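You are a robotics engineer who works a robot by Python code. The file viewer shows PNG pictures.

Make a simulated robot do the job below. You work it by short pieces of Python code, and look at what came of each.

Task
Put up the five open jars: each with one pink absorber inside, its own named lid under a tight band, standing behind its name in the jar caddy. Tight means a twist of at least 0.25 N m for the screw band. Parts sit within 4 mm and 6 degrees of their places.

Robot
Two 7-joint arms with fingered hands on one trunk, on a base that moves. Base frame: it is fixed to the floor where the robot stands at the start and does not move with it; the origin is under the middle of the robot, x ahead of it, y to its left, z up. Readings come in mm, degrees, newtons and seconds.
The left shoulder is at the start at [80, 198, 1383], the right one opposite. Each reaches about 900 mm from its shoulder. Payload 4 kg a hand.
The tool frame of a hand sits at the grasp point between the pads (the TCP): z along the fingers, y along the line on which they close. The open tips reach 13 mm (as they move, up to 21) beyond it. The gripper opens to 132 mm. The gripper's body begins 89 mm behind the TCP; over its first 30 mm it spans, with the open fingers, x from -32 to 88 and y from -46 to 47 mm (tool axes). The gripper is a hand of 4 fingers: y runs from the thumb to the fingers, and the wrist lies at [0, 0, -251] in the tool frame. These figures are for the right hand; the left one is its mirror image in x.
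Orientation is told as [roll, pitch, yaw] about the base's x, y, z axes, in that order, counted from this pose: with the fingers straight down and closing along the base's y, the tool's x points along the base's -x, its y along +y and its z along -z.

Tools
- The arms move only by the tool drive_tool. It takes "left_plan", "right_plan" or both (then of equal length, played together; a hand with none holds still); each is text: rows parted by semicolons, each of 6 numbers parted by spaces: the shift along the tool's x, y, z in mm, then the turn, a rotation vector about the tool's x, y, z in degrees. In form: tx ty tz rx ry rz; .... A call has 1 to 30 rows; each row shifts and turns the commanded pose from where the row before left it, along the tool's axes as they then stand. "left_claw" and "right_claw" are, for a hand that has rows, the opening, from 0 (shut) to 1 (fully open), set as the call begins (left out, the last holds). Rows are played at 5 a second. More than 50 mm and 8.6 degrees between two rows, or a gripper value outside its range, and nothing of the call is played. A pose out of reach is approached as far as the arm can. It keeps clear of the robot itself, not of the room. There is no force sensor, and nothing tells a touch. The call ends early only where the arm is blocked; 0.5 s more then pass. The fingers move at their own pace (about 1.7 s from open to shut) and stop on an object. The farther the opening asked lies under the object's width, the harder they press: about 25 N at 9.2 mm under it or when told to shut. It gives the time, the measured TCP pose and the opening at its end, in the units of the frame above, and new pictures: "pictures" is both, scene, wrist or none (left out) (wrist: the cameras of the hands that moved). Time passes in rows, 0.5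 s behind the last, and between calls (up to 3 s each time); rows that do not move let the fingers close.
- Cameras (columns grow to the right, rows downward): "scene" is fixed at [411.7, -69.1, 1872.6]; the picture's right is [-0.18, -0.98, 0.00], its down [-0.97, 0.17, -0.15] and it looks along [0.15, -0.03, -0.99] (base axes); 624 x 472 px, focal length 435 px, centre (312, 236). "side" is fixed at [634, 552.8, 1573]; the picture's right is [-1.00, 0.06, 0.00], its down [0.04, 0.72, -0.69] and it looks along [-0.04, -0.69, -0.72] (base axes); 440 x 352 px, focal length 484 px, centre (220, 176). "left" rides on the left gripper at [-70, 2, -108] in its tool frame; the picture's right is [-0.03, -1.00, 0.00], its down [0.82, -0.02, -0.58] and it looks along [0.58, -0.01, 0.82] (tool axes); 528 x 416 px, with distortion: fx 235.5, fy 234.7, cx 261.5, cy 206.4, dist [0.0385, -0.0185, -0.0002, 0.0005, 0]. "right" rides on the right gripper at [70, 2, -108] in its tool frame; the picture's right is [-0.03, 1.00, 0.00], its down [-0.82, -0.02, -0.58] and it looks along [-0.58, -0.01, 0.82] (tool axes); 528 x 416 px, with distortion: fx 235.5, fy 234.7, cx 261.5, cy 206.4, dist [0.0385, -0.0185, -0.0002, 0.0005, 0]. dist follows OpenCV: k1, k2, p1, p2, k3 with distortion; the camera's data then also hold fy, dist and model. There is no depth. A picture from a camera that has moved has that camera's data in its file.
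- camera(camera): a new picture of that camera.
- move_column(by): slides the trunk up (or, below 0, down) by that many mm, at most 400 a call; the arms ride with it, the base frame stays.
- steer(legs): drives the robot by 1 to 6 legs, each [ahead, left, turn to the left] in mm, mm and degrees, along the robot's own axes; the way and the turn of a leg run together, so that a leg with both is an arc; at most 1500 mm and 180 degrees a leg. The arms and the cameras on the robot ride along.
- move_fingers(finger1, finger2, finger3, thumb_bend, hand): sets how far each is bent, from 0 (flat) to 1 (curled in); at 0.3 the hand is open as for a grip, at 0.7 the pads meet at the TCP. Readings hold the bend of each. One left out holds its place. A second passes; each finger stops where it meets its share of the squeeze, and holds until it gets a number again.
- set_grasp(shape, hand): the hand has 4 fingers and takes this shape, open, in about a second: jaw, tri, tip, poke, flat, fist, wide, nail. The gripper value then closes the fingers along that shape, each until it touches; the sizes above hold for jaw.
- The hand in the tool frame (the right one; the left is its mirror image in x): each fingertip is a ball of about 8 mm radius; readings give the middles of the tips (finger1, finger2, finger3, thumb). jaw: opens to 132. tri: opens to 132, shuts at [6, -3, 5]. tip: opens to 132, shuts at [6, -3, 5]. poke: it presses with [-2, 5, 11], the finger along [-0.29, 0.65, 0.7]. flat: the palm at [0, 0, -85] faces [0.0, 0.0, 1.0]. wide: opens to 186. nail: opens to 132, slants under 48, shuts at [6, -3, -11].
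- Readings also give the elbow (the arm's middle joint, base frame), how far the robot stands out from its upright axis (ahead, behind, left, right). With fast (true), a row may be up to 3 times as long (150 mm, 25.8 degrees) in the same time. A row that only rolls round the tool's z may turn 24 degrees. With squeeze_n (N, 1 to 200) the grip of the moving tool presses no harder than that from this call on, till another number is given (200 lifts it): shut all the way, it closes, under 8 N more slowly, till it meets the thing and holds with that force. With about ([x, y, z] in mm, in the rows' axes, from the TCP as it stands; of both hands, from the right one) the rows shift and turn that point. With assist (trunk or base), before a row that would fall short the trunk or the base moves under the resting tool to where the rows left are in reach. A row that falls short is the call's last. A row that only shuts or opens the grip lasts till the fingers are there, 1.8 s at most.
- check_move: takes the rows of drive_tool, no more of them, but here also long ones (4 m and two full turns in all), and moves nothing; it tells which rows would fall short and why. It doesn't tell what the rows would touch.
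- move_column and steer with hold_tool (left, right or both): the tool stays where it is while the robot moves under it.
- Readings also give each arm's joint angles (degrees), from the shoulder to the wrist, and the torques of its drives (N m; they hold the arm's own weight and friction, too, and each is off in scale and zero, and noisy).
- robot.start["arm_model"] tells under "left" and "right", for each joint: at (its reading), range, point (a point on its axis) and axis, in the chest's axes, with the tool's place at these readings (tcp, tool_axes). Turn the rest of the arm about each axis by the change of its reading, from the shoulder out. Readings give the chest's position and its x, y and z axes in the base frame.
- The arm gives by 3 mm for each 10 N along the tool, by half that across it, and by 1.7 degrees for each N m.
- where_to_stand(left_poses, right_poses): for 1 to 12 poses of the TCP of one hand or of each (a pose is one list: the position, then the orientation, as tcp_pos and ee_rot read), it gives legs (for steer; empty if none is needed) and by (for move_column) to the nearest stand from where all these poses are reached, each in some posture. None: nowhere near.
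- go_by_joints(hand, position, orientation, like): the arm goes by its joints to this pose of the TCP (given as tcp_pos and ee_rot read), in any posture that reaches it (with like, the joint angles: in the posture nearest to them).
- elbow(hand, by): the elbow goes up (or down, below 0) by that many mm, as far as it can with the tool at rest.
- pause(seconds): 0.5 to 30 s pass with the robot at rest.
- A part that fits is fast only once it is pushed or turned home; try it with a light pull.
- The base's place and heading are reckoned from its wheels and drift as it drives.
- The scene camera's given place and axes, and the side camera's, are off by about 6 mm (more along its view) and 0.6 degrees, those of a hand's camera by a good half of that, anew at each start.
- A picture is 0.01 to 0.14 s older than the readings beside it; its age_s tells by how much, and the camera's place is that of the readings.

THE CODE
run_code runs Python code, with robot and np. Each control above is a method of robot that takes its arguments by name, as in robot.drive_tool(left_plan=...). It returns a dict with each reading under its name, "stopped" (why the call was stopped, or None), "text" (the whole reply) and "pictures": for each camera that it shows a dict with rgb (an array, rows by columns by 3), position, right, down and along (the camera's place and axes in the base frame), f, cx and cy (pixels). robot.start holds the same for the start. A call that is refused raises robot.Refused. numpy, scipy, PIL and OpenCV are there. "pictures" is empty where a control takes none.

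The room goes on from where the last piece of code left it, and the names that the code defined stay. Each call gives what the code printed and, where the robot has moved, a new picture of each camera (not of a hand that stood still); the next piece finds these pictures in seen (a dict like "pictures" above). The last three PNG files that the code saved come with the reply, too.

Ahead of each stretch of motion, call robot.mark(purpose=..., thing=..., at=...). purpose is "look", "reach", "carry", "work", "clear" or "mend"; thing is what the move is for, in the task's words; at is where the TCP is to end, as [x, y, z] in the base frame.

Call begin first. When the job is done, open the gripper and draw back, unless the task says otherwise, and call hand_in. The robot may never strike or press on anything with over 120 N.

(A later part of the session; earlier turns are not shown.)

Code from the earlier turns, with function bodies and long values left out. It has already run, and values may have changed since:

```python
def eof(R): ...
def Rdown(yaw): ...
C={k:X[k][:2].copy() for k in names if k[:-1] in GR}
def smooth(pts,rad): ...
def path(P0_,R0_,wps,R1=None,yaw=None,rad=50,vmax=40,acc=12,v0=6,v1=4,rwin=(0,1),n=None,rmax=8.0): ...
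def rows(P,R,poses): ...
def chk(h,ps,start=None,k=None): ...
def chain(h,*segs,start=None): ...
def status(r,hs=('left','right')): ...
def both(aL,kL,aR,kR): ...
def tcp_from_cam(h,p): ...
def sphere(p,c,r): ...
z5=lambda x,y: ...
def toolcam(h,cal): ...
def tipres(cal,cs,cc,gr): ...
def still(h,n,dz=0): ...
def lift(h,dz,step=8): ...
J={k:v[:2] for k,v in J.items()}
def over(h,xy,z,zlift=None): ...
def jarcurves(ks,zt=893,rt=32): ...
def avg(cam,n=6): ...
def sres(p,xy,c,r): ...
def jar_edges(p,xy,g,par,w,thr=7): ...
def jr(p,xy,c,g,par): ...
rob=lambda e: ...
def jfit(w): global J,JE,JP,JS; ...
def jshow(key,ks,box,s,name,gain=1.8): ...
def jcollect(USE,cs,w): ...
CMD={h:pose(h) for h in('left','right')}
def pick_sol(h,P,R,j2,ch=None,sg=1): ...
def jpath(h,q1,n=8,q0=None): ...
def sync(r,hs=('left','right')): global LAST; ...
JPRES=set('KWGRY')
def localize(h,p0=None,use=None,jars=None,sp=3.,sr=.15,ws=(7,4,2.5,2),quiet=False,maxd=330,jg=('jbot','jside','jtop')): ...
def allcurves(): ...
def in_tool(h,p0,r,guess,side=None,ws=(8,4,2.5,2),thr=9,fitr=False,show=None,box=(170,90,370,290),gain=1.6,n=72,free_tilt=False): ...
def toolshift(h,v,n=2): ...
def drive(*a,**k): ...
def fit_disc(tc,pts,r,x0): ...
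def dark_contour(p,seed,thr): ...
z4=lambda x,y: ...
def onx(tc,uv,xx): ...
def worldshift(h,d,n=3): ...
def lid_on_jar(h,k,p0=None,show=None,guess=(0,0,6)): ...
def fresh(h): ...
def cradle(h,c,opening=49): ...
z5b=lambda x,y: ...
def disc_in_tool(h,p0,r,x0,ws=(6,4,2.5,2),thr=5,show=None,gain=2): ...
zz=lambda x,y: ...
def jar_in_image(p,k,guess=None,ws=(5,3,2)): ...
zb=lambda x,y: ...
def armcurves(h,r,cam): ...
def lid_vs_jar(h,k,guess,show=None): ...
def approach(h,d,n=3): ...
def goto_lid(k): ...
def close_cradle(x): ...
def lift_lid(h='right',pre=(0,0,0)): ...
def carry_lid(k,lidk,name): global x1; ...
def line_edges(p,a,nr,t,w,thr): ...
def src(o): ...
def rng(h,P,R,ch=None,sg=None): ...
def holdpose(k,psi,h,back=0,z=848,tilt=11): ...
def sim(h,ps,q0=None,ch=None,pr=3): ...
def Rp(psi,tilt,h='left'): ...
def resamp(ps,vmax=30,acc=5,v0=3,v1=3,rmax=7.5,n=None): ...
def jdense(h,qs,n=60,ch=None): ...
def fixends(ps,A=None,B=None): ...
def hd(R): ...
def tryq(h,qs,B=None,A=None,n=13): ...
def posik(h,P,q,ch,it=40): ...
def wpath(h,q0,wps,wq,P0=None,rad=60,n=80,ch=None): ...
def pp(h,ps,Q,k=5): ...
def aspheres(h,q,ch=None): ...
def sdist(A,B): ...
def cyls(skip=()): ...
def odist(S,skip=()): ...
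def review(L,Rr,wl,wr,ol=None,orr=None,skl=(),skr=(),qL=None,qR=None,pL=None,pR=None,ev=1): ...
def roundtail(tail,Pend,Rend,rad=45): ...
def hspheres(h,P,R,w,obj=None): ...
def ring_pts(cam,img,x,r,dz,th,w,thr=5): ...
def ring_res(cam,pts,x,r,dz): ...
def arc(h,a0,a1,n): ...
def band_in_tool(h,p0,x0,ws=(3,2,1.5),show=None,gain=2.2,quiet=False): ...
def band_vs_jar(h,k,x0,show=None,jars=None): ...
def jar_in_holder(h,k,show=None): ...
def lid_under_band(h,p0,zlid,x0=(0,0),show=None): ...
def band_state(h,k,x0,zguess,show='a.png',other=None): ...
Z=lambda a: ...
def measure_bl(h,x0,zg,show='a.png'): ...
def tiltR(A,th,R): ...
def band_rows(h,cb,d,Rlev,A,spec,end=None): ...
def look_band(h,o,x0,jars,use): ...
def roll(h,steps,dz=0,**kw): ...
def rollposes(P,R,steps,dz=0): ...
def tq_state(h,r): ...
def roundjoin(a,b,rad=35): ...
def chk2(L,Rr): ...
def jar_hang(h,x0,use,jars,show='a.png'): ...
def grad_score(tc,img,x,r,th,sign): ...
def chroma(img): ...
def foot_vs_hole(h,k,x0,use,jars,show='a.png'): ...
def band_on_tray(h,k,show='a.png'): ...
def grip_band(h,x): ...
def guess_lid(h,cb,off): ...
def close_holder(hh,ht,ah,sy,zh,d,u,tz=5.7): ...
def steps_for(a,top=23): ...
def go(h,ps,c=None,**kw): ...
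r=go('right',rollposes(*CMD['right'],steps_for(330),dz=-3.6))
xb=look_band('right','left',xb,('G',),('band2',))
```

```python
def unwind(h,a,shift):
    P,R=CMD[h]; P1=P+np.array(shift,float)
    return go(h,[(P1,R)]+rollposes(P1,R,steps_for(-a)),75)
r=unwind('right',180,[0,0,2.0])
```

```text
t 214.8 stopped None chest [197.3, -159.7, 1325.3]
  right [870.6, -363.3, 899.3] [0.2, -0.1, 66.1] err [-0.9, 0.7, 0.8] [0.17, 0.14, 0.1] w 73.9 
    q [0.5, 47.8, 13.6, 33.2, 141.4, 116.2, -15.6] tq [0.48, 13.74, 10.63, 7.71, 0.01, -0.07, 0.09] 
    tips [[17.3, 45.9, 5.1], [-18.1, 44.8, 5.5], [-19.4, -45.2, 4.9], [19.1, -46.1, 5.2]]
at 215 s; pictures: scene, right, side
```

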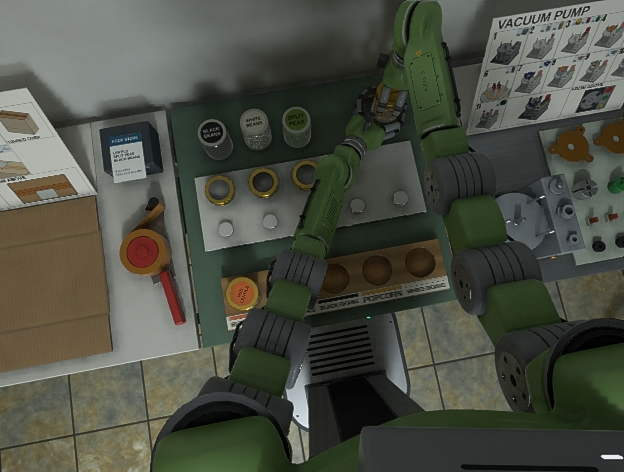

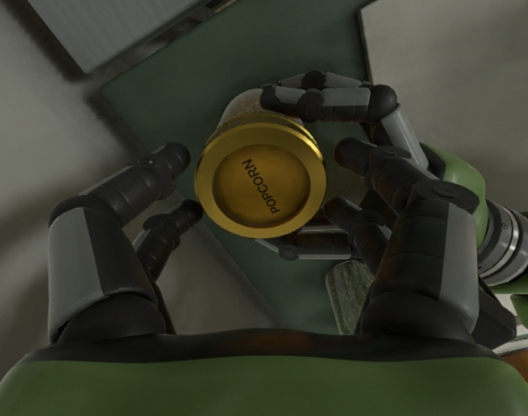

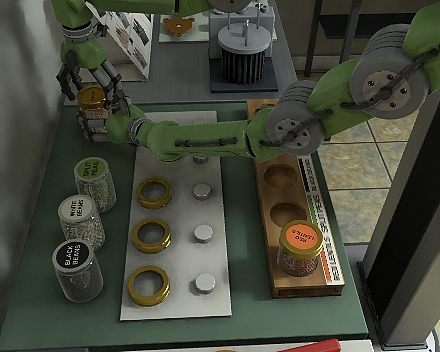

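```python
Z7={'right':.04,'left':-.23}
def second_stroke(h,x,a):
    P,R=CMD[h]; P1=P+R@np.array([x[0]*.8,x[1]*.9,np.clip(x[2]+3,-2,2)])
    st=steps_for(a-12)+[7,5]
    r=go(h,[(P1,R)]*3+rollposes(P1,R,st,dz=-1.8),50,squeeze_n=16,quiet=True); t7,lag=tq_state(h,r); tot=a
    while lag<.7 and abs(r[h+'_joint angles'][6])<152:
        r=go(h,rollposes(*CMD[h],[9,7],dz=-.2),quiet=True); tot+=16; t7,lag=tq_state(h,r)
    print('second stroke',tot); return r
xb=band_in_tool('right',fresh('right'),[0,0,-3.5,0,0],ws=(4,3,2,1.5),show='b.png')
if np.linalg.norm(xb[:2])<3.5 and -6<xb[2]<0: r=second_stroke('right',xb,146)
```

```text
right band [ 0.6  -0.45 -2.32  0.12  0.37] res 0.053 [30, 26, 16]
  j7 129.1 tq7 0.15 lag -0.1 z 897.4 w 58.8 tips x [17.4, -18.3, -17.8, 19.2] | holder [0.94, 15.98, 8.26, 5.68, 0.22, -0.41, -0.25] (-44, 13)
  j7 143.5 tq7 0.66 lag 1.4 z 897.2 w 58.8 tips x [17.4, -18.3, -17.8, 19.2] | holder [1.21, 14.6, 7.39, 5.03, 0.36, 0.24, -0.1] (-46, 13)
second stroke 162
at 219 s; pictures: scene, right, side, b.png
```

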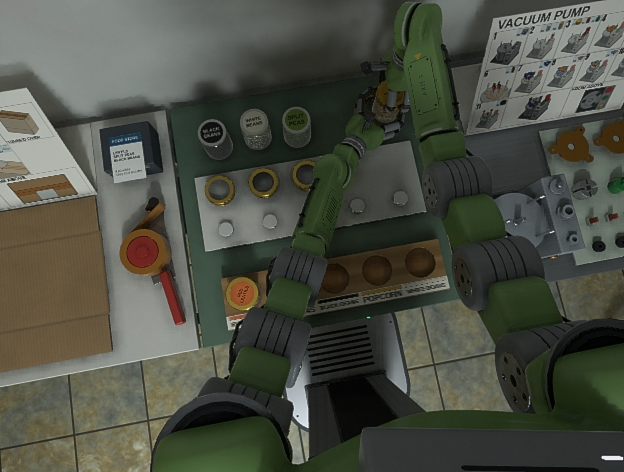

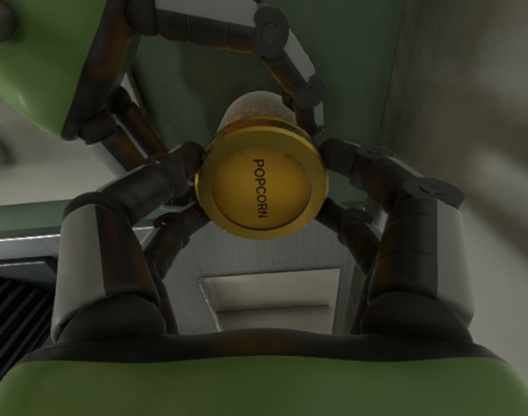

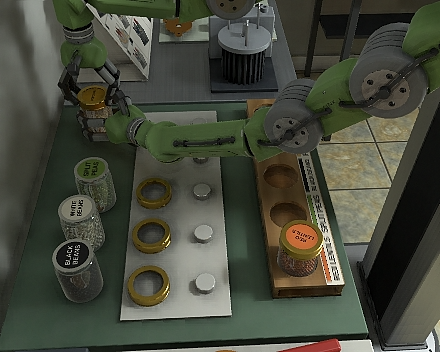

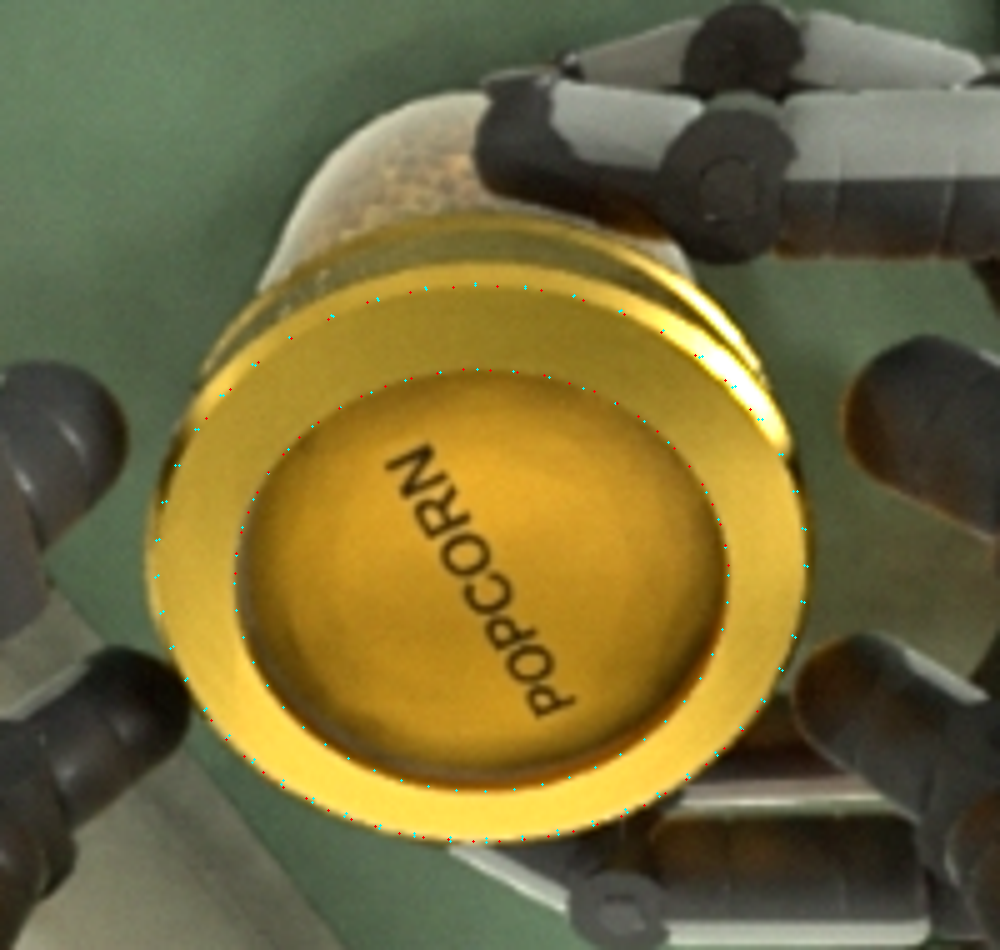

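```python
xb=look_band('right','left',xb,('G',),('band2',))
for k,b in(('G','band2'),('W','band1'),('K','band0')):
    print(k)
    for yaw in(0,):
        rng('left',np.r_[C[b],823.5],Rdown(yaw),sg=-1); rng('left',np.r_[J[k],900],Rdown(yaw),sg=-1)
    for psi in(30,35,40,45):
        print('  hold',psi,end=''); rng('right',*holdpose(k,psi,'right',z=847,tilt=12),sg=-1)
for k in('hole1','hole2','hole4'):
    print(k); rng('left',np.r_[C[k],940],Rdown(0),sg=-1); rng('left',np.r_[C[k],903],Rdown(0),sg=-1)
print('hole3'); rng('right',np.r_[C['hole3'],940],Rdown(0),sg=1); rng('right',np.r_[C['hole3'],903],Rdown(0),sg=1)
```

```text
right band [-0.93 -0.16 -2.38  0.1   0.46] res 0.149 [28, 26, 13]
 tcp [ 871.  -362.8  896.4] band top [ 870.7 -363.8  898.7] lean [-0.3 -0.4]
G
    -1 [[-20, 4, 64, 19, 33, -105, 143], [-20, 6, 51, 36, 37, -113, 147], [-20, 35, -19, 87, 47, -131, 158]]
    -1 [[-16, 44, 27, 20, 36, -111, 142], [-16, 44, 20, 29, 38, -115, 144], [-16, 50, 3, 45, 41, -121, 148]]
  hold 30    -1 [[-17, -12, 57, 19, 142, -22, -45], [-17, -10, 65, 3, 153, -27, -54], [-17, 17, -21, 82, 89, -15, 6]]
  hold 35    -1 [[-14, -10, 55, 18, 128, -29, -31], [-14, -9, 45, 33, 117, -26, -20], [-14, 5, 5, 67, 95, -24, 3]]
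  hold 40    -1 [[-11, -7, 53, 18, 121, -36, -22], [-11, -6, 60, 4, 129, -39, -30], [-11, 21, -23, 79, 96, -33, 5]]
  hold 45    -1 [[-8, -3, 49, 17, 116, -44, -16], [-8, -2, 56, 4, 123, -46, -23], [-8, 25, -25, 77, 99, -42, 5]]
W
    -1 [[-7, -5, 73, 19, 33, -105, 130], [-7, -3, 58, 39, 38, -115, 135], [-7, 19, 5, 82, 50, -134, 147]]
    -1 [[-6, 40, 32, 20, 37, -112, 133], [-6, 41, 39, 7, 33, -105, 129], [-6, 48, 4, 48, 43, -124, 139]]
  hold 30    -1 none
  hold 35    -1 [[-27, 6, 40, 18, 154, -19, -57], [-27, 7, 29, 33, 141, -14, -47], [-27, 29, -22, 68, 113, -10, -20]]
  hold 40    -1 [[-24, 7, 38, 18, 136, -24, -39], [-24, 8, 44, 7, 144, -27, -46], [-24, 17, 4, 53, 108, -19, -12]]
  hold 45    -1 [[-21, 10, 35, 18, 126, -31, -28], [-21, 11, 26, 30, 118, -29, -20], [-21, 19, 4, 50, 107, -28, -9]]
K
    -1 [[7, -5, 73, 19, 33, -105, 116], [7, -3, 58, 39, 38, -115, 121], [7, 18, 5, 82, 50, -134, 133]]
    -1 [[4, 35, 38, 20, 37, -113, 123], [4, 36, 29, 32, 41, -119, 127], [4, 57, -22, 67, 46, -129, 132]]
  hold 30    -1 [[-41, 28, 13, 20, -140, -22, -115], [-41, 30, 5, 30, -135, -19, -121], [-41, 65, -26, 5, -151, -41, -92]]
  hold 35    -1 [[-38, 27, 16, 19, -164, -19, -95], [-38, 28, 8, 28, -162, -16, -99], [-38, 42, -23, 48, -161, -14, -102]]
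  hold 40    -1 [[-36, 31, -2, 37, 162, -14, -67], [-36, 42, -22, 47, 162, -14, -67], [-36, 42, -22, 47, 162, -14, -67]]
  hold 45    -1 [[-33, 29, 14, 17, 151, -24, -53], [-33, 30, 18, 10, 155, -27, -56], [-33, 43, -23, 45, 140, -19, -44]]
hole1
    -1 [[-23, -66, 75, 105, 64, -153, 178], [-23, -62, 71, 107, 70, -159, -177], [-23, -60, 69, 109, 73, -163, -174]]
    -1 [[-23, -65, 71, 102, 54, -140, 167], [-23, -55, 59, 110, 62, -151, 175], [-23, -47, 48, 117, 73, -163, -174]]
hole2
    -1 [[-45, -64, 93, 80, 55, -142, -170], [-45, -57, 84, 86, 62, -151, -163], [-45, -50, 75, 92, 73, -163, -152]]
    -1 [[-45, -65, 93, 75, 46, -129, -179], [-45, -52, 74, 88, 57, -144, -169], [-45, -39, 55, 101, 73, -163, -152]]
hole4
    -1 [[-65, -14, 94, 20, 44, -126, -161], [-65, -10, 75, 45, 55, -142, -150], [-65, -1, 53, 66, 73, -163, -132]]
    -1 [[-65, -14, 91, 19, 40, -118, -166], [-65, -10, 70, 46, 50, -134, -156], [-65, 8, 28, 82, 73, -163, -132]]
hole3
    1 [[-29, -66, 79, 100, 118, 150, 57], [-29, -62, 75, 103, 113, 156, 52], [-29, -58, 71, 105, 107, 163, 46]]
    1 [[-29, -65, 75, 97, 128, 138, 67], [-29, -56, 64, 105, 120, 148, 59], [-29, -46, 50, 113, 107, 163, 46]]
at 219 s; pictures: a.png
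```

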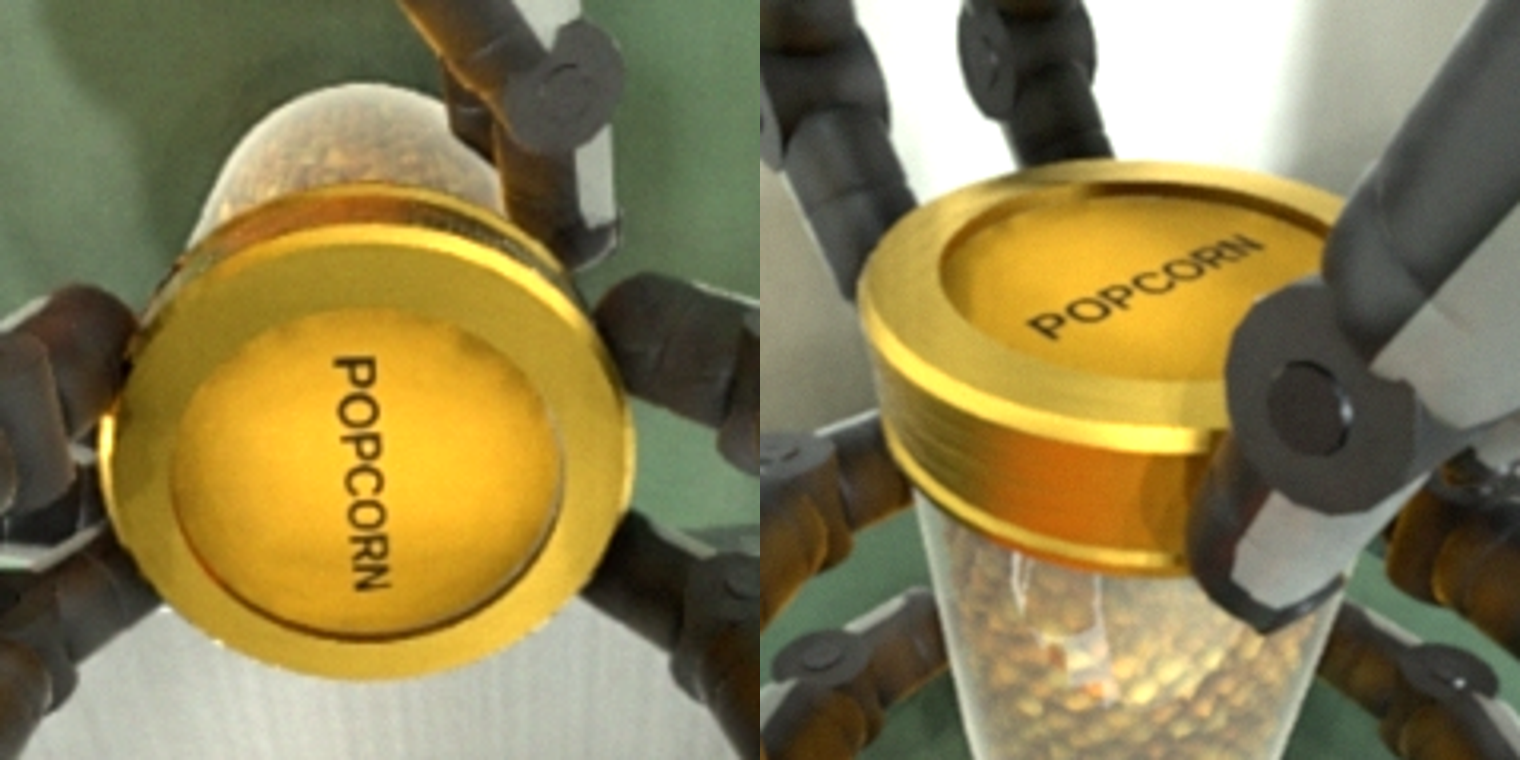

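```python
JPRES.discard('Y')
hv=np.r_[C['hole3'],937.5]; qr=pick_sol('right',hv,Rdown(0),-60)
print([(y_,round(sdist(hspheres('right',hv,Rdown(y_),60,'jar')[:-8],aspheres('right',qr)[:18]))) for y_ in range(-90,181,30)])
PL,RL=CMD['left']; PR,RR=CMD['right']; print(eof(RR))
tb=np.r_[C['band2']+[.3,-1.0],823.2]; Pb=PL-RL[:,2]*100+[0,0,6]
plA=[CMD['left']]+path(PL,RL,[Pb,[728,-205,915],np.r_[tb[:2]+[-4,-3],885],np.r_[tb[:2],855],tb],R1=Rdown(-15),rwin=(.2,.86),vmax=30,acc=6,rad=[35,40,25,12],v0=3,v1=2,rmax=7)
prA=[CMD['right']]*6+path(PR,RR,[np.r_[PR[:2],947],[720,-352,947],[560,-285,947],np.r_[C['hole3']+[25,-3],947],hv],yaw=166,R1=Rdown(70),rwin=(.06,.97),vmax=32,acc=4,rad=[30,80,60,25],v0=3,v1=2,rmax=8.3)
print(len(plA),len(prA)); review(plA,prA,84,60,orr='jar',skl=('table','tray','band2'),skr=('table',),ev=2); chk2(plA,prA)
```

```text
[(-90, 33), (-60, 36), (-30, 32), (0, 17), (30, 7), (60, 17), (90, 32), (120, 35), (150, 33), (180, 37)]
[  0.   0. -96.]
21 33
0 L [871, -361, 846] [-29, 36, -5, 33, 135, -23, -39] ('G', 69) | R [872, -365, 896] [1, 52, 1, 43, 140, 118, 145] ('wall', 56) | LR 5
2 L [859, -349, 851] [-28, 26, 4, 40, 120, -20, -25] ('G', 69) | R [872, -365, 896] [1, 52, 1, 43, 140, 118, 145] ('wall', 56) | LR 5
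4 L [830, -321, 862] [-27, 8, 22, 45, 102, -20, -6] ('cR', 56) | R [872, -365, 896] [1, 52, 1, 43, 140, 118, 145] ('wall', 56) | LR 20
6 L [801, -292, 875] [-27, -16, 68, 22, 66, -18, 31] ('G', 50) | R [872, -365, 901] [1, 52, 1, 44, 139, 120, 145] ('wall', 56) | LR 36
8 L [777, -264, 887] [-27, -25, 95, 5, 32, -27, 72] ('G', 41) | R [872, -365, 921] [1, 51, 4, 45, 136, 125, 141] ('wall', 56) | LR 61
10 L [753, -235, 901] [-27, -30, 94, 24, 23, -55, 100] ('G', 43) | R [850, -363, 946] [1, 43, 13, 52, 127, 138, 120] ('tray', 71) | LR 72
12 L [733, -202, 908] [-26, -27, 95, 26, 26, -78, 113] ('G', 40) | R [809, -359, 947] [0, 29, 26, 59, 119, 149, 95] ('tray', 48) | LR 43
14 L [727, -165, 898] [-23, -16, 93, 16, 30, -94, 121] ('G', 40) | R [768, -355, 947] [0, 15, 40, 61, 112, 157, 73] ('tray', 42) | LR 78
16 L [727, -133, 877] [-21, 1, 83, 4, 33, -105, 128] ('band1', 44) | R [728, -348, 947] [-1, 2, 53, 62, 109, 160, 55] ('tray', 41) | LR 90
18 L [730, -130, 839] [-20, 5, 74, 4, 31, -100, 126] ('band1', 15) | R [688, -337, 947] [-3, -11, 65, 63, 109, 160, 41] ('tray', 42) | LR 94
20 L [730, -130, 823] [-20, 5, 71, 5, 30, -98, 125] ('band1', 9) | R [649, -322, 947] [-5, -23, 74, 66, 110, 159, 28] ('tray', 42) | LR 89
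22 L [730, -130, 823] [-20, 5, 71, 5, 30, -98, 125] ('band1', 9) | R [611, -307, 947] [-9, -35, 80, 71, 112, 158, 17] ('tray', 42) | LR 102
24 L [730, -130, 823] [-20, 5, 71, 5, 30, -98, 125] ('band1', 9) | R [573, -291, 947] [-13, -45, 84, 77, 114, 155, 7] ('caddy', 42) | LR 109
26 L [730, -130, 823] [-20, 5, 71, 5, 30, -98, 125] ('band1', 9) | R [535, -275, 947] [-18, -55, 86, 83, 116, 152, -2] ('caddy', 18) | LR 108
28 L [730, -130, 823] [-20, 5, 71, 5, 30, -98, 125] ('band1', 9) | R [499, -260, 946] [-24, -63, 86, 90, 118, 150, -9] ('caddy', 12) | LR 106
30 L [730, -130, 823] [-20, 5, 71, 5, 30, -98, 125] ('band1', 9) | R [474, -254, 941] [-28, -66, 82, 97, 119, 149, -13] ('caddy', 7) | LR 107
32 L [730, -130, 823] [-20, 5, 71, 5, 30, -98, 125] ('band1', 9) | R [463, -252, 938] [-29, -66, 79, 100, 119, 149, -12] ('caddy', 4) | LR 108
33 2 ['every row is in reach']
at 219 s; pictures: scene, side
```

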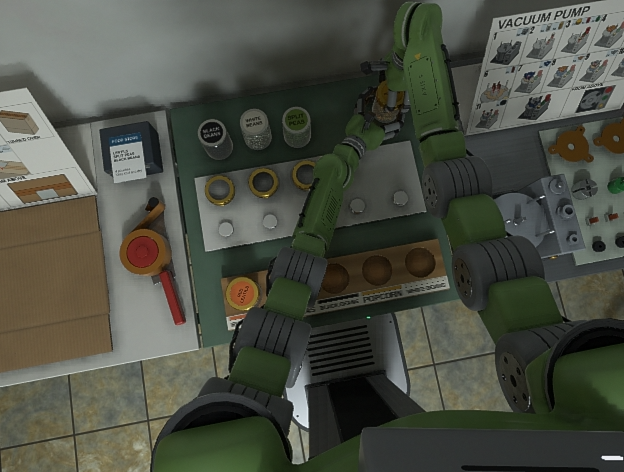

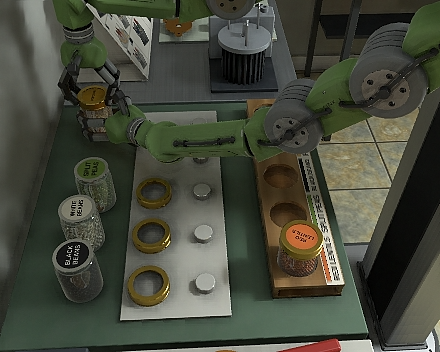

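```python
plA=[CMD['left']]+path(PL,RL,[Pb,[728,-205,915],np.r_[tb[:2]+[-4,-3],885],np.r_[tb[:2],855],tb],R1=Rdown(-52),rwin=(.2,.86),vmax=28,acc=5,rad=[35,40,25,12],v0=3,v1=2,rmax=6.5)
prA=[CMD['right']]*6+path(PR,RR,[np.r_[PR[:2],947],[720,-352,947],[560,-285,947],np.r_[C['hole3']+[25,-3],947],hv],yaw=191,rwin=(.06,.8),vmax=32,acc=4,rad=[30,80,60,25],v0=3,v1=2,rmax=14)
print(len(plA),len(prA)); review(plA,prA,84,60,orr='jar',skl=('table','tray','band2'),skr=('table',),ev=2); chk2(plA,prA)
```

```text
22 30
0 L [871, -361, 846] [-29, 36, -5, 33, 135, -23, -39] ('G', 69) | R [872, -365, 896] [1, 52, 1, 43, 140, 118, 145] ('wall', 56) | LR 5
2 L [860, -350, 850] [-28, 27, 3, 39, 122, -20, -26] ('G', 69) | R [872, -365, 896] [1, 52, 1, 43, 140, 118, 145] ('wall', 56) | LR 5
4 L [836, -327, 860] [-27, 11, 19, 44, 104, -20, -9] ('cR', 60) | R [872, -365, 896] [1, 52, 1, 43, 140, 118, 145] ('wall', 56) | LR 14
6 L [807, -298, 872] [-25, -11, 55, 32, 73, -23, 22] ('G', 53) | R [872, -365, 901] [1, 52, 1, 44, 139, 120, 145] ('wall', 56) | LR 38
8 L [782, -270, 884] [-24, -22, 85, 13, 49, -32, 47] ('G', 37) | R [871, -365, 922] [1, 51, 4, 45, 136, 125, 141] ('wall', 56) | LR 68
10 L [759, -242, 897] [-23, -27, 93, 18, 36, -53, 69] ('G', 33) | R [849, -363, 947] [1, 42, 14, 52, 127, 139, 113] ('tray', 70) | LR 64
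12 L [738, -212, 907] [-23, -26, 95, 23, 35, -75, 81] ('G', 42) | R [800, -359, 947] [0, 25, 31, 58, 118, 150, 77] ('tray', 45) | LR 29
14 L [728, -176, 903] [-21, -18, 94, 17, 35, -91, 87] ('G', 30) | R [750, -352, 947] [-1, 8, 49, 59, 113, 156, 46] ('tray', 42) | LR 66
16 L [727, -141, 886] [-20, -5, 87, 7, 35, -102, 91] ('G', 19) | R [702, -341, 947] [-2, -8, 65, 59, 112, 157, 19] ('tray', 42) | LR 68
18 L [730, -130, 851] [-20, 4, 76, 4, 32, -102, 90] ('G', 11) | R [655, -325, 947] [-5, -24, 77, 62, 114, 154, -3] ('tray', 42) | LR 99
20 L [730, -130, 828] [-20, 5, 72, 5, 30, -99, 88] ('G', 11) | R [609, -305, 947] [-9, -39, 86, 66, 118, 151, -24] ('tray', 42) | LR 102
22 L [730, -130, 823] [-20, 5, 71, 5, 30, -98, 88] ('G', 11) | R [563, -286, 947] [-14, -53, 92, 73, 121, 147, -43] ('caddy', 34) | LR 110
24 L [730, -130, 823] [-20, 5, 71, 5, 30, -98, 88] ('G', 11) | R [518, -267, 947] [-20, -63, 91, 83, 122, 146, -43] ('caddy', 13) | LR 106
26 L [730, -130, 823] [-20, 5, 71, 5, 30, -98, 88] ('G', 11) | R [485, -256, 944] [-26, -66, 85, 93, 120, 148, -39] ('caddy', 10) | LR 106
28 L [730, -130, 823] [-20, 5, 71, 5, 30, -98, 88] ('G', 11) | R [467, -252, 939] [-29, -66, 80, 99, 119, 149, -37] ('caddy', 5) | LR 108
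29 L [730, -130, 823] [-20, 5, 71, 5, 30, -98, 88] ('G', 11) | R [463, -252, 938] [-29, -66, 79, 100, 119, 149, -37] ('caddy', 4) | LR 108
30 2 ['every row is in reach']
at 219 s; pictures: scene, side
```

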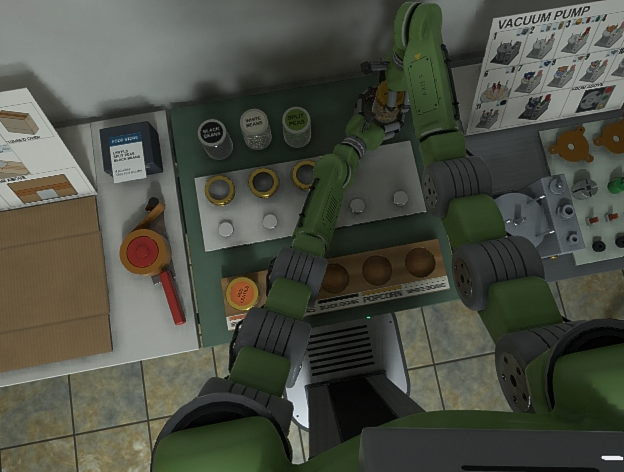

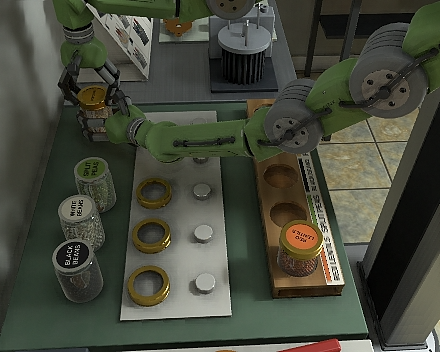

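```python
plA=[CMD['left']]+path(PL,RL,[Pb,[724,-205,915],np.r_[tb[:2]+[-5,-3],885],np.r_[tb[:2],855],tb],R1=Rdown(-38),rwin=(.2,.86),vmax=28,acc=5,rad=[35,40,25,12],v0=3,v1=2,rmax=6.5)
review(plA,prA,84,60,orr='jar',skl=('table','tray','band2'),skr=('table',),ev=3)
if chk2(plA,prA):
    robot.mark(purpose="carry",thing="popcorn jar",at=np.r_[C['hole3'],904].tolist())
    r=drive(plA,prA,lc=85)
```

```text
0 L [871, -361, 846] [-29, 36, -5, 33, 135, -23, -39] ('G', 69) | R [872, -365, 896] [1, 52, 1, 43, 140, 118, 145] ('wall', 56) | LR 5
3 L [850, -340, 855] [-28, 19, 10, 42, 113, -19, -17] ('G', 69) | R [872, -365, 896] [1, 52, 1, 43, 140, 118, 145] ('wall', 56) | LR 7
6 L [806, -297, 872] [-26, -11, 56, 31, 73, -21, 23] ('G', 53) | R [872, -365, 901] [1, 52, 1, 44, 139, 120, 145] ('wall', 56) | LR 37
9 L [769, -257, 891] [-25, -27, 94, 11, 36, -38, 67] ('G', 37) | R [866, -364, 937] [1, 49, 8, 48, 133, 131, 130] ('wall', 62) | LR 79
12 L [735, -213, 907] [-24, -28, 95, 26, 31, -74, 93] ('G', 44) | R [800, -359, 947] [0, 25, 31, 58, 118, 150, 77] ('tray', 45) | LR 32
15 L [725, -158, 896] [-22, -13, 92, 14, 34, -97, 102] ('G', 30) | R [726, -347, 947] [-1, 0, 57, 59, 112, 157, 32] ('tray', 41) | LR 67
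18 L [730, -130, 851] [-20, 4, 76, 5, 32, -103, 104] ('G', 25) | R [655, -325, 947] [-5, -24, 77, 62, 114, 154, -3] ('tray', 42) | LR 95
21 L [730, -130, 823] [-20, 5, 71, 5, 30, -98, 102] ('band1', 16) | R [586, -296, 947] [-11, -46, 90, 69, 119, 149, -34] ('tray', 42) | LR 111
24 L [730, -130, 823] [-20, 5, 71, 5, 30, -98, 102] ('band1', 16) | R [518, -267, 947] [-20, -63, 91, 83, 122, 146, -43] ('caddy', 13) | LR 106
27 L [730, -130, 823] [-20, 5, 71, 5, 30, -98, 102] ('band1', 16) | R [474, -254, 941] [-28, -66, 82, 97, 119, 149, -38] ('caddy', 7) | LR 107
29 L [730, -130, 823] [-20, 5, 71, 5, 30, -98, 102] ('band1', 16) | R [463, -252, 938] [-29, -66, 79, 100, 119, 149, -37] ('caddy', 4) | LR 108
30 2 ['every row is in reach']
Traceback (most recent call last):
  File "code196", line 5, in <module>
    r=drive(plA,prA,lc=85)
  File "code40", line 9, in drive
    with contextlib.redirect_stdout(b): return _drive(*a,**k)
                                               ~~~~~~^^^^^^^^
  File "code15", line 17, in drive
    r=robot.drive_tool(**a); LAST=r
Refused: row 11 steps farther than a row can; nothing moved
at 219 s; pictures: scene, side
```

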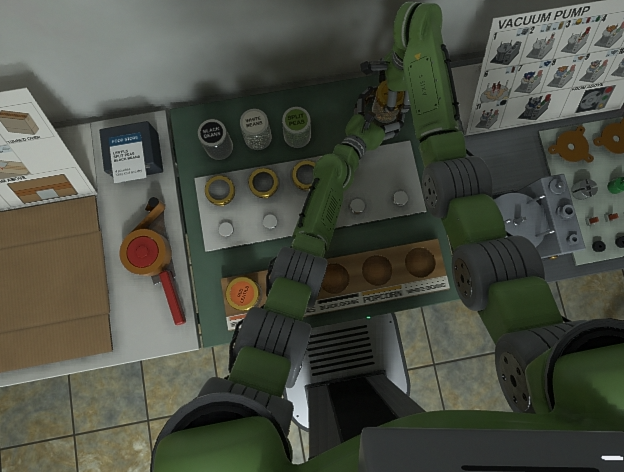

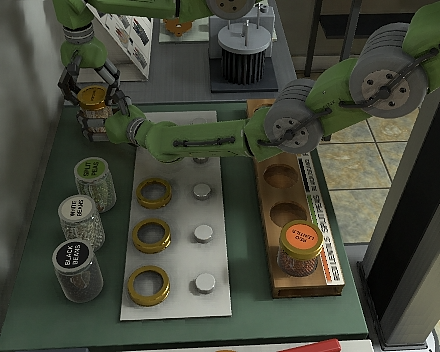

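```python
prA=[CMD['right']]*5+path(PR,RR,[np.r_[PR[:2],947],[720,-352,947],[560,-285,947],np.r_[C['hole3']+[25,-3],947],hv],yaw=176,rwin=(.03,.975),vmax=32,acc=4,rad=[30,80,60,25],v0=3,v1=2,rmax=8.4)
def maxstep(h,ps):
    a=np.array([[float(v) for v in r_.split()] for r_ in rows(*CMD[h],ps).split(';')]); return np.linalg.norm(a[:,:3],axis=1).max().round(1),np.linalg.norm(a[:,3:],axis=1).max().round(2)
print(len(prA),maxstep('right',prA),maxstep('left',plA))
review(plA,prA,84,60,orr='jar',skl=('table','tray','band2'),skr=('table',),ev=2)
if chk2(plA,prA) and len(prA)<=30:
    robot.mark(purpose="carry",thing="popcorn jar",at=np.r_[C['hole3'],904].tolist())
    r=drive(plA,prA,lc=85)
```

```text
32 (np.float64(20.5), np.float64(8.18)) (np.float64(23.8), np.float64(6.43))
0 L [871, -361, 846] [-29, 36, -5, 33, 135, -23, -39] ('G', 69) | R [872, -365, 896] [1, 52, 1, 43, 140, 118, 145] ('wall', 56) | LR 5
2 L [860, -350, 850] [-28, 27, 3, 39, 122, -20, -26] ('G', 69) | R [872, -365, 896] [1, 52, 1, 43, 140, 118, 145] ('wall', 56) | LR 5
4 L [836, -327, 860] [-27, 11, 19, 44, 104, -20, -9] ('cR', 60) | R [872, -365, 896] [1, 52, 1, 43, 140, 118, 145] ('wall', 56) | LR 14
6 L [806, -297, 872] [-26, -11, 56, 31, 73, -21, 23] ('G', 53) | R [872, -365, 909] [1, 52, 2, 44, 138, 122, 143] ('wall', 56) | LR 41
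8 L [781, -270, 884] [-25, -23, 90, 7, 47, -27, 50] ('G', 39) | R [866, -364, 937] [1, 49, 8, 47, 133, 130, 127] ('wall', 61) | LR 68
10 L [757, -243, 897] [-25, -29, 93, 21, 31, -51, 79] ('G', 39) | R [829, -361, 947] [0, 35, 20, 56, 123, 144, 101] ('tray', 58) | LR 46
12 L [735, -213, 907] [-24, -28, 95, 26, 31, -74, 93] ('G', 44) | R [789, -358, 947] [0, 22, 33, 60, 115, 153, 78] ('tray', 43) | LR 27
14 L [725, -176, 903] [-23, -20, 94, 19, 33, -91, 100] ('G', 34) | R [748, -352, 947] [-1, 8, 47, 61, 111, 158, 58] ('tray', 42) | LR 73
16 L [725, -141, 886] [-21, -6, 87, 9, 34, -103, 104] ('G', 29) | R [708, -342, 947] [-2, -5, 60, 62, 109, 160, 41] ('tray', 42) | LR 76
18 L [730, -130, 851] [-20, 4, 76, 5, 32, -103, 104] ('G', 25) | R [669, -330, 947] [-4, -17, 70, 64, 110, 159, 27] ('tray', 42) | LR 87
20 L [730, -130, 828] [-20, 5, 72, 5, 30, -99, 103] ('band1', 17) | R [631, -315, 947] [-7, -29, 78, 68, 111, 158, 15] ('tray', 42) | LR 98
22 L [730, -130, 823] [-20, 5, 71, 5, 30, -98, 102] ('band1', 16) | R [593, -299, 947] [-10, -40, 83, 73, 113, 156, 4] ('tray', 41) | LR 109
24 L [730, -130, 823] [-20, 5, 71, 5, 30, -98, 102] ('band1', 16) | R [555, -283, 947] [-15, -51, 86, 79, 116, 153, -5] ('caddy', 29) | LR 110
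26 L [730, -130, 823] [-20, 5, 71, 5, 30, -98, 102] ('band1', 16) | R [517, -267, 947] [-21, -60, 87, 86, 118, 150, -14] ('caddy', 13) | LR 106
28 L [730, -130, 823] [-20, 5, 71, 5, 30, -98, 102] ('band1', 16) | R [485, -256, 944] [-26, -66, 86, 93, 120, 148, -20] ('caddy', 10) | LR 106
30 L [730, -130, 823] [-20, 5, 71, 5, 30, -98, 102] ('band1', 16) | R [467, -252, 939] [-29, -66, 80, 99, 119, 149, -22] ('caddy', 5) | LR 108
31 L [730, -130, 823] [-20, 5, 71, 5, 30, -98, 102] ('band1', 16) | R [463, -252, 938] [-29, -66, 79, 100, 119, 149, -22] ('caddy', 4) | LR 108
32 2 ['every row is in reach']
at 219 s; pictures: scene, side
```

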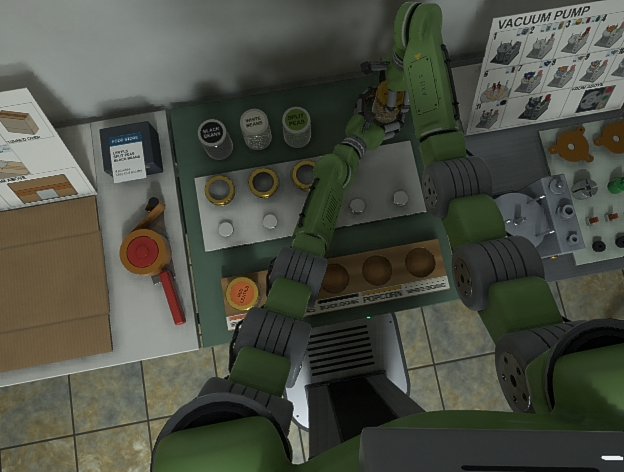

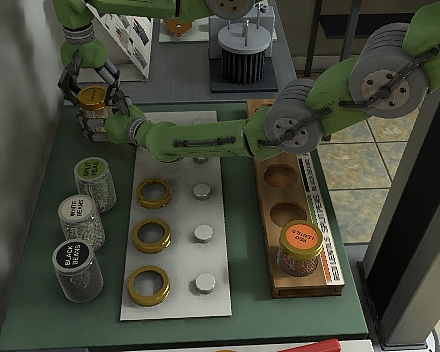

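```python
prA=[CMD['right']]*4+path(PR,RR,[np.r_[PR[:2],947],[720,-352,947],[560,-285,947],np.r_[C['hole3']+[25,-3],947],hv],yaw=174,rwin=(.03,.975),vmax=32,acc=4,rad=[30,80,60,25],v0=3,v1=2,rmax=8.3,n=26)
print(len(prA),maxstep('right',prA))
review(plA[:16],prA[:16],84,60,orr='jar',skl=('table','tray','band2'),skr=('table',),ev=1)
if chk2(plA,prA) and maxstep('right',prA)[1]<8.58:
    robot.mark(purpose="carry",thing="popcorn jar",at=np.r_[C['hole3'],904].tolist())
    r=drive(plA,prA,lc=85)
```

```text
30 (np.float64(21.3), np.float64(8.39))
0 L [871, -361, 846] [-29, 36, -5, 33, 135, -23, -39] ('G', 69) | R [872, -365, 896] [1, 52, 1, 43, 140, 118, 145] ('wall', 56) | LR 5
1 L [867, -357, 848] [-28, 33, -2, 36, 130, -21, -34] ('G', 69) | R [872, -365, 896] [1, 52, 1, 43, 140, 118, 145] ('wall', 56) | LR 4
2 L [860, -350, 850] [-28, 27, 3, 39, 122, -20, -26] ('G', 69) | R [872, -365, 896] [1, 52, 1, 43, 140, 118, 145] ('wall', 56) | LR 5
3 L [850, -340, 855] [-28, 19, 10, 42, 113, -19, -17] ('G', 69) | R [872, -365, 896] [1, 52, 1, 43, 140, 118, 145] ('wall', 56) | LR 7
4 L [836, -327, 860] [-27, 11, 19, 44, 104, -20, -9] ('cR', 60) | R [872, -365, 901] [1, 52, 1, 44, 139, 120, 145] ('wall', 56) | LR 17
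5 L [819, -311, 867] [-26, 0, 32, 44, 93, -20, 2] ('cR', 53) | R [872, -365, 910] [1, 52, 2, 45, 138, 122, 143] ('wall', 56) | LR 35
6 L [806, -297, 872] [-26, -11, 56, 31, 73, -21, 23] ('G', 53) | R [871, -365, 923] [1, 51, 4, 45, 136, 125, 136] ('wall', 57) | LR 46
7 L [793, -284, 878] [-25, -19, 75, 18, 59, -23, 38] ('G', 44) | R [865, -364, 939] [1, 48, 8, 48, 132, 132, 125] ('wall', 63) | LR 57
8 L [781, -270, 884] [-25, -23, 90, 7, 47, -27, 50] ('G', 39) | R [846, -362, 947] [1, 41, 15, 53, 126, 140, 112] ('tray', 68) | LR 56
9 L [769, -257, 891] [-25, -27, 94, 11, 36, -38, 67] ('G', 37) | R [825, -361, 947] [0, 34, 21, 56, 122, 146, 99] ('tray', 56) | LR 44
10 L [757, -243, 897] [-25, -29, 93, 21, 31, -51, 79] ('G', 39) | R [803, -359, 947] [0, 27, 28, 59, 118, 151, 86] ('tray', 46) | LR 29
11 L [745, -229, 904] [-25, -29, 95, 24, 30, -63, 87] ('G', 46) | R [782, -357, 947] [0, 20, 35, 60, 114, 155, 75] ('tray', 42) | LR 24
12 L [735, -213, 907] [-24, -28, 95, 26, 31, -74, 93] ('G', 44) | R [761, -354, 947] [0, 13, 43, 61, 112, 157, 64] ('tray', 41) | LR 38
13 L [728, -195, 907] [-23, -25, 95, 24, 32, -83, 97] ('G', 40) | R [740, -350, 947] [-1, 6, 50, 61, 110, 159, 55] ('tray', 42) | LR 63
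14 L [725, -176, 903] [-23, -20, 94, 19, 33, -91, 100] ('G', 34) | R [719, -346, 947] [-2, -1, 56, 62, 109, 160, 46] ('tray', 42) | LR 56
15 L [725, -158, 896] [-22, -13, 92, 14, 34, -97, 102] ('G', 30) | R [699, -340, 947] [-2, -8, 62, 62, 109, 160, 39] ('tray', 42) | LR 57
30 2 ['every row is in reach']
t 227.2 stopped None chest [195.1, -159.2, 1329.6]
  left [729.0, -130.3, 824.5] [-0.2, 0.0, -38.0] err [-1.1, -0.5, 1.3] [-0.16, 0.12, 0.0] w 82.8 
    q [-20.0, 4.4, 62.7, 19.6, 33.2, -104.6, 105.0] tq [-0.02, 13.87, 11.19, 6.68, 0.08, -0.17, -0.22] 
    tips [[-17.2, 49.7, 6.1], [18.4, 49.6, 5.1], [18.6, -50.6, 5.0], [-18.3, -50.0, 4.5]]
  right [461.3, -249.9, 937.2] [0.2, 0.1, 77.8] err [-2.0, 2.1, -0.3] [-0.06, 0.22, -0.2] w 58.1 
    q [-29.6, -64.5, 77.7, 100.2, 118.1, 150.0, -20.2] tq [0.37, 1.16, 8.74, 9.52, -0.01, -0.09, 0.07] 
    tips [[17.4, 36.8, 4.4], [-18.3, 37.7, 4.6], [-17.8, -37.7, 4.8], [19.2, -37.0, 4.9]]
at 227 s; pictures: scene, right, left, side
```

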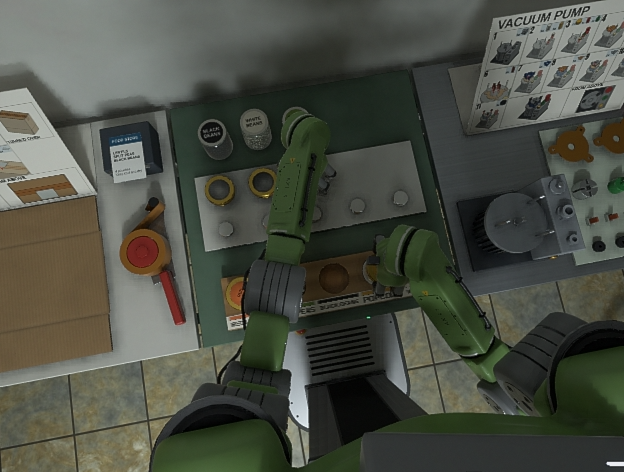

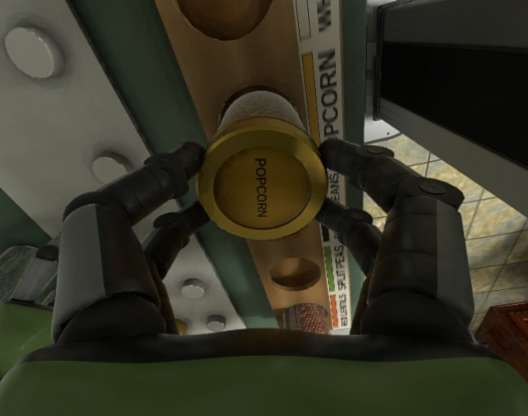

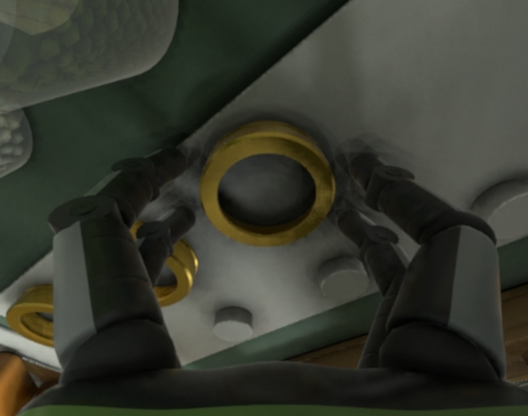

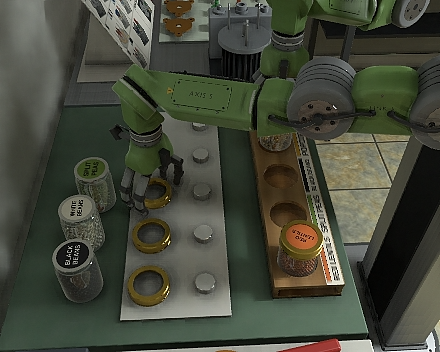

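```python
xr,d,zb_=foot_vs_hole('right','hole3',xb,('hole1','hole4'),(),show='b.png')
xl=band_on_tray('left','band2')
```

```text
right band [-0.73  0.05 -2.09  0.55  0.11] res 0.095 [27, 26, 15]
right true tcp [ 461.8 -251.2  938.6] rot [ 0.17  0.08 77.72] true-read [-0.03 -0.21  0.16 -0.    0.   -0.05] true-cmd [-1.5  0.8  1.1] sd [0.54 0.42 0.72]
    [('hole1', '', 27, 25), ('hole4', '', 10, 10)]
 foot in tool [-1.2 -0.4 94.9] score 54 foot-hole [-1.1  1.9] bottom z 841.6 top-hole [-1.4  1.5]
left true tcp [ 729.7 -128.8  824.2] rot [ -0.15  -0.14 -38.12] true-read [ 0.49 -0.24  0.52  0.07  0.03  0.03] true-cmd [-0.4  1.   1. ] sd [0.15 0.24 0.44]
    [('band2', '', 22, 22), ('band0', '', 12, 11), ('band1', '', 11, 10), ('W', 'jbot', 10, 10)]
expected [-0.1  0.1 -1. ]
left band [-0.3   0.02 -1.29 -0.24 -0.08] res 0.09 [30, 26, 13]
at 227 s; pictures: b.png, a.png
```

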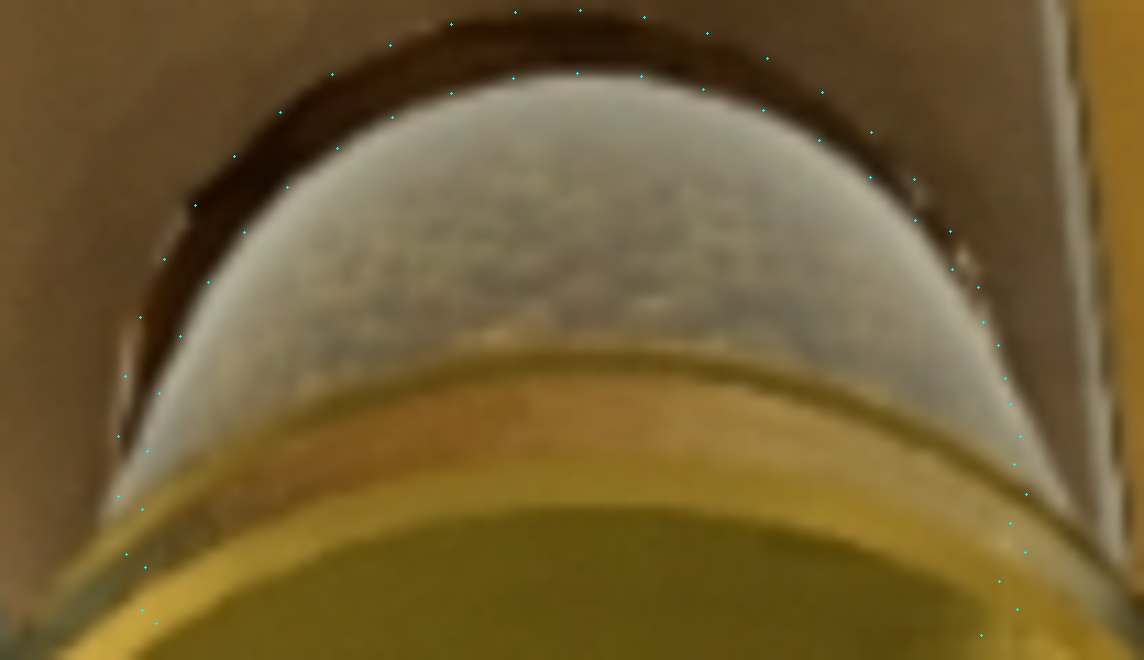

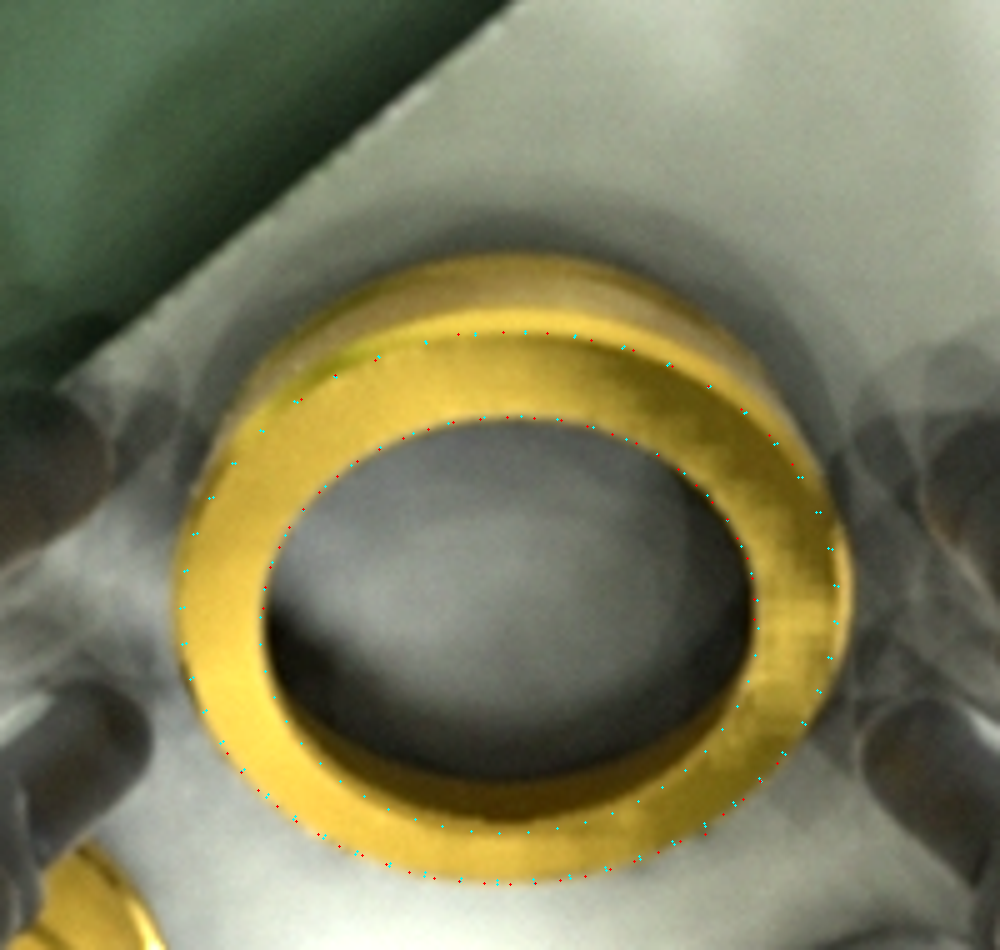

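```python
pl=toolshift('left',[-.2,0,.8],2); pl+=pl[-1:]*2
pr=worldshift('right',[1.2,-1.9,-3.4],3); pr+=pr[-1:]
r=drive(pl,pr,lc=50,squeeze_n=16)
```

```text
t 228.5 stopped None chest [195.1, -159.2, 1329.6]
  left [729.5, -129.1, 822.2] [-0.2, 0.0, -38.0] err [-0.8, 0.8, -0.2] [-0.16, 0.12, 0.0] w 58.4 
    q [-20.0, 4.5, 62.5, 19.5, 33.1, -104.5, 105.0] tq [0.04, 14.08, 11.41, 6.73, 0.15, -0.14, -0.3] 
    tips [[-17.8, 37.8, 5.7], [17.4, 36.7, 5.2], [17.9, -36.1, 5.0], [-17.7, -37.7, 4.9]]
  right [463.6, -252.7, 934.8] [0.1, 0.1, 77.8] err [-0.9, 1.2, 0.7] [-0.08, 0.12, -0.2] w 58.1 
    q [-28.8, -63.8, 76.7, 100.3, 118.8, 149.2, -20.3] tq [-0.3, 0.79, 8.84, 9.56, -0.05, -0.01, 0.06] 
    tips [[17.4, 36.8, 4.4], [-18.3, 37.7, 4.6], [-17.8, -37.7, 4.8], [19.2, -37.0, 4.9]]
at 229 s; pictures: scene, right, left, side
```

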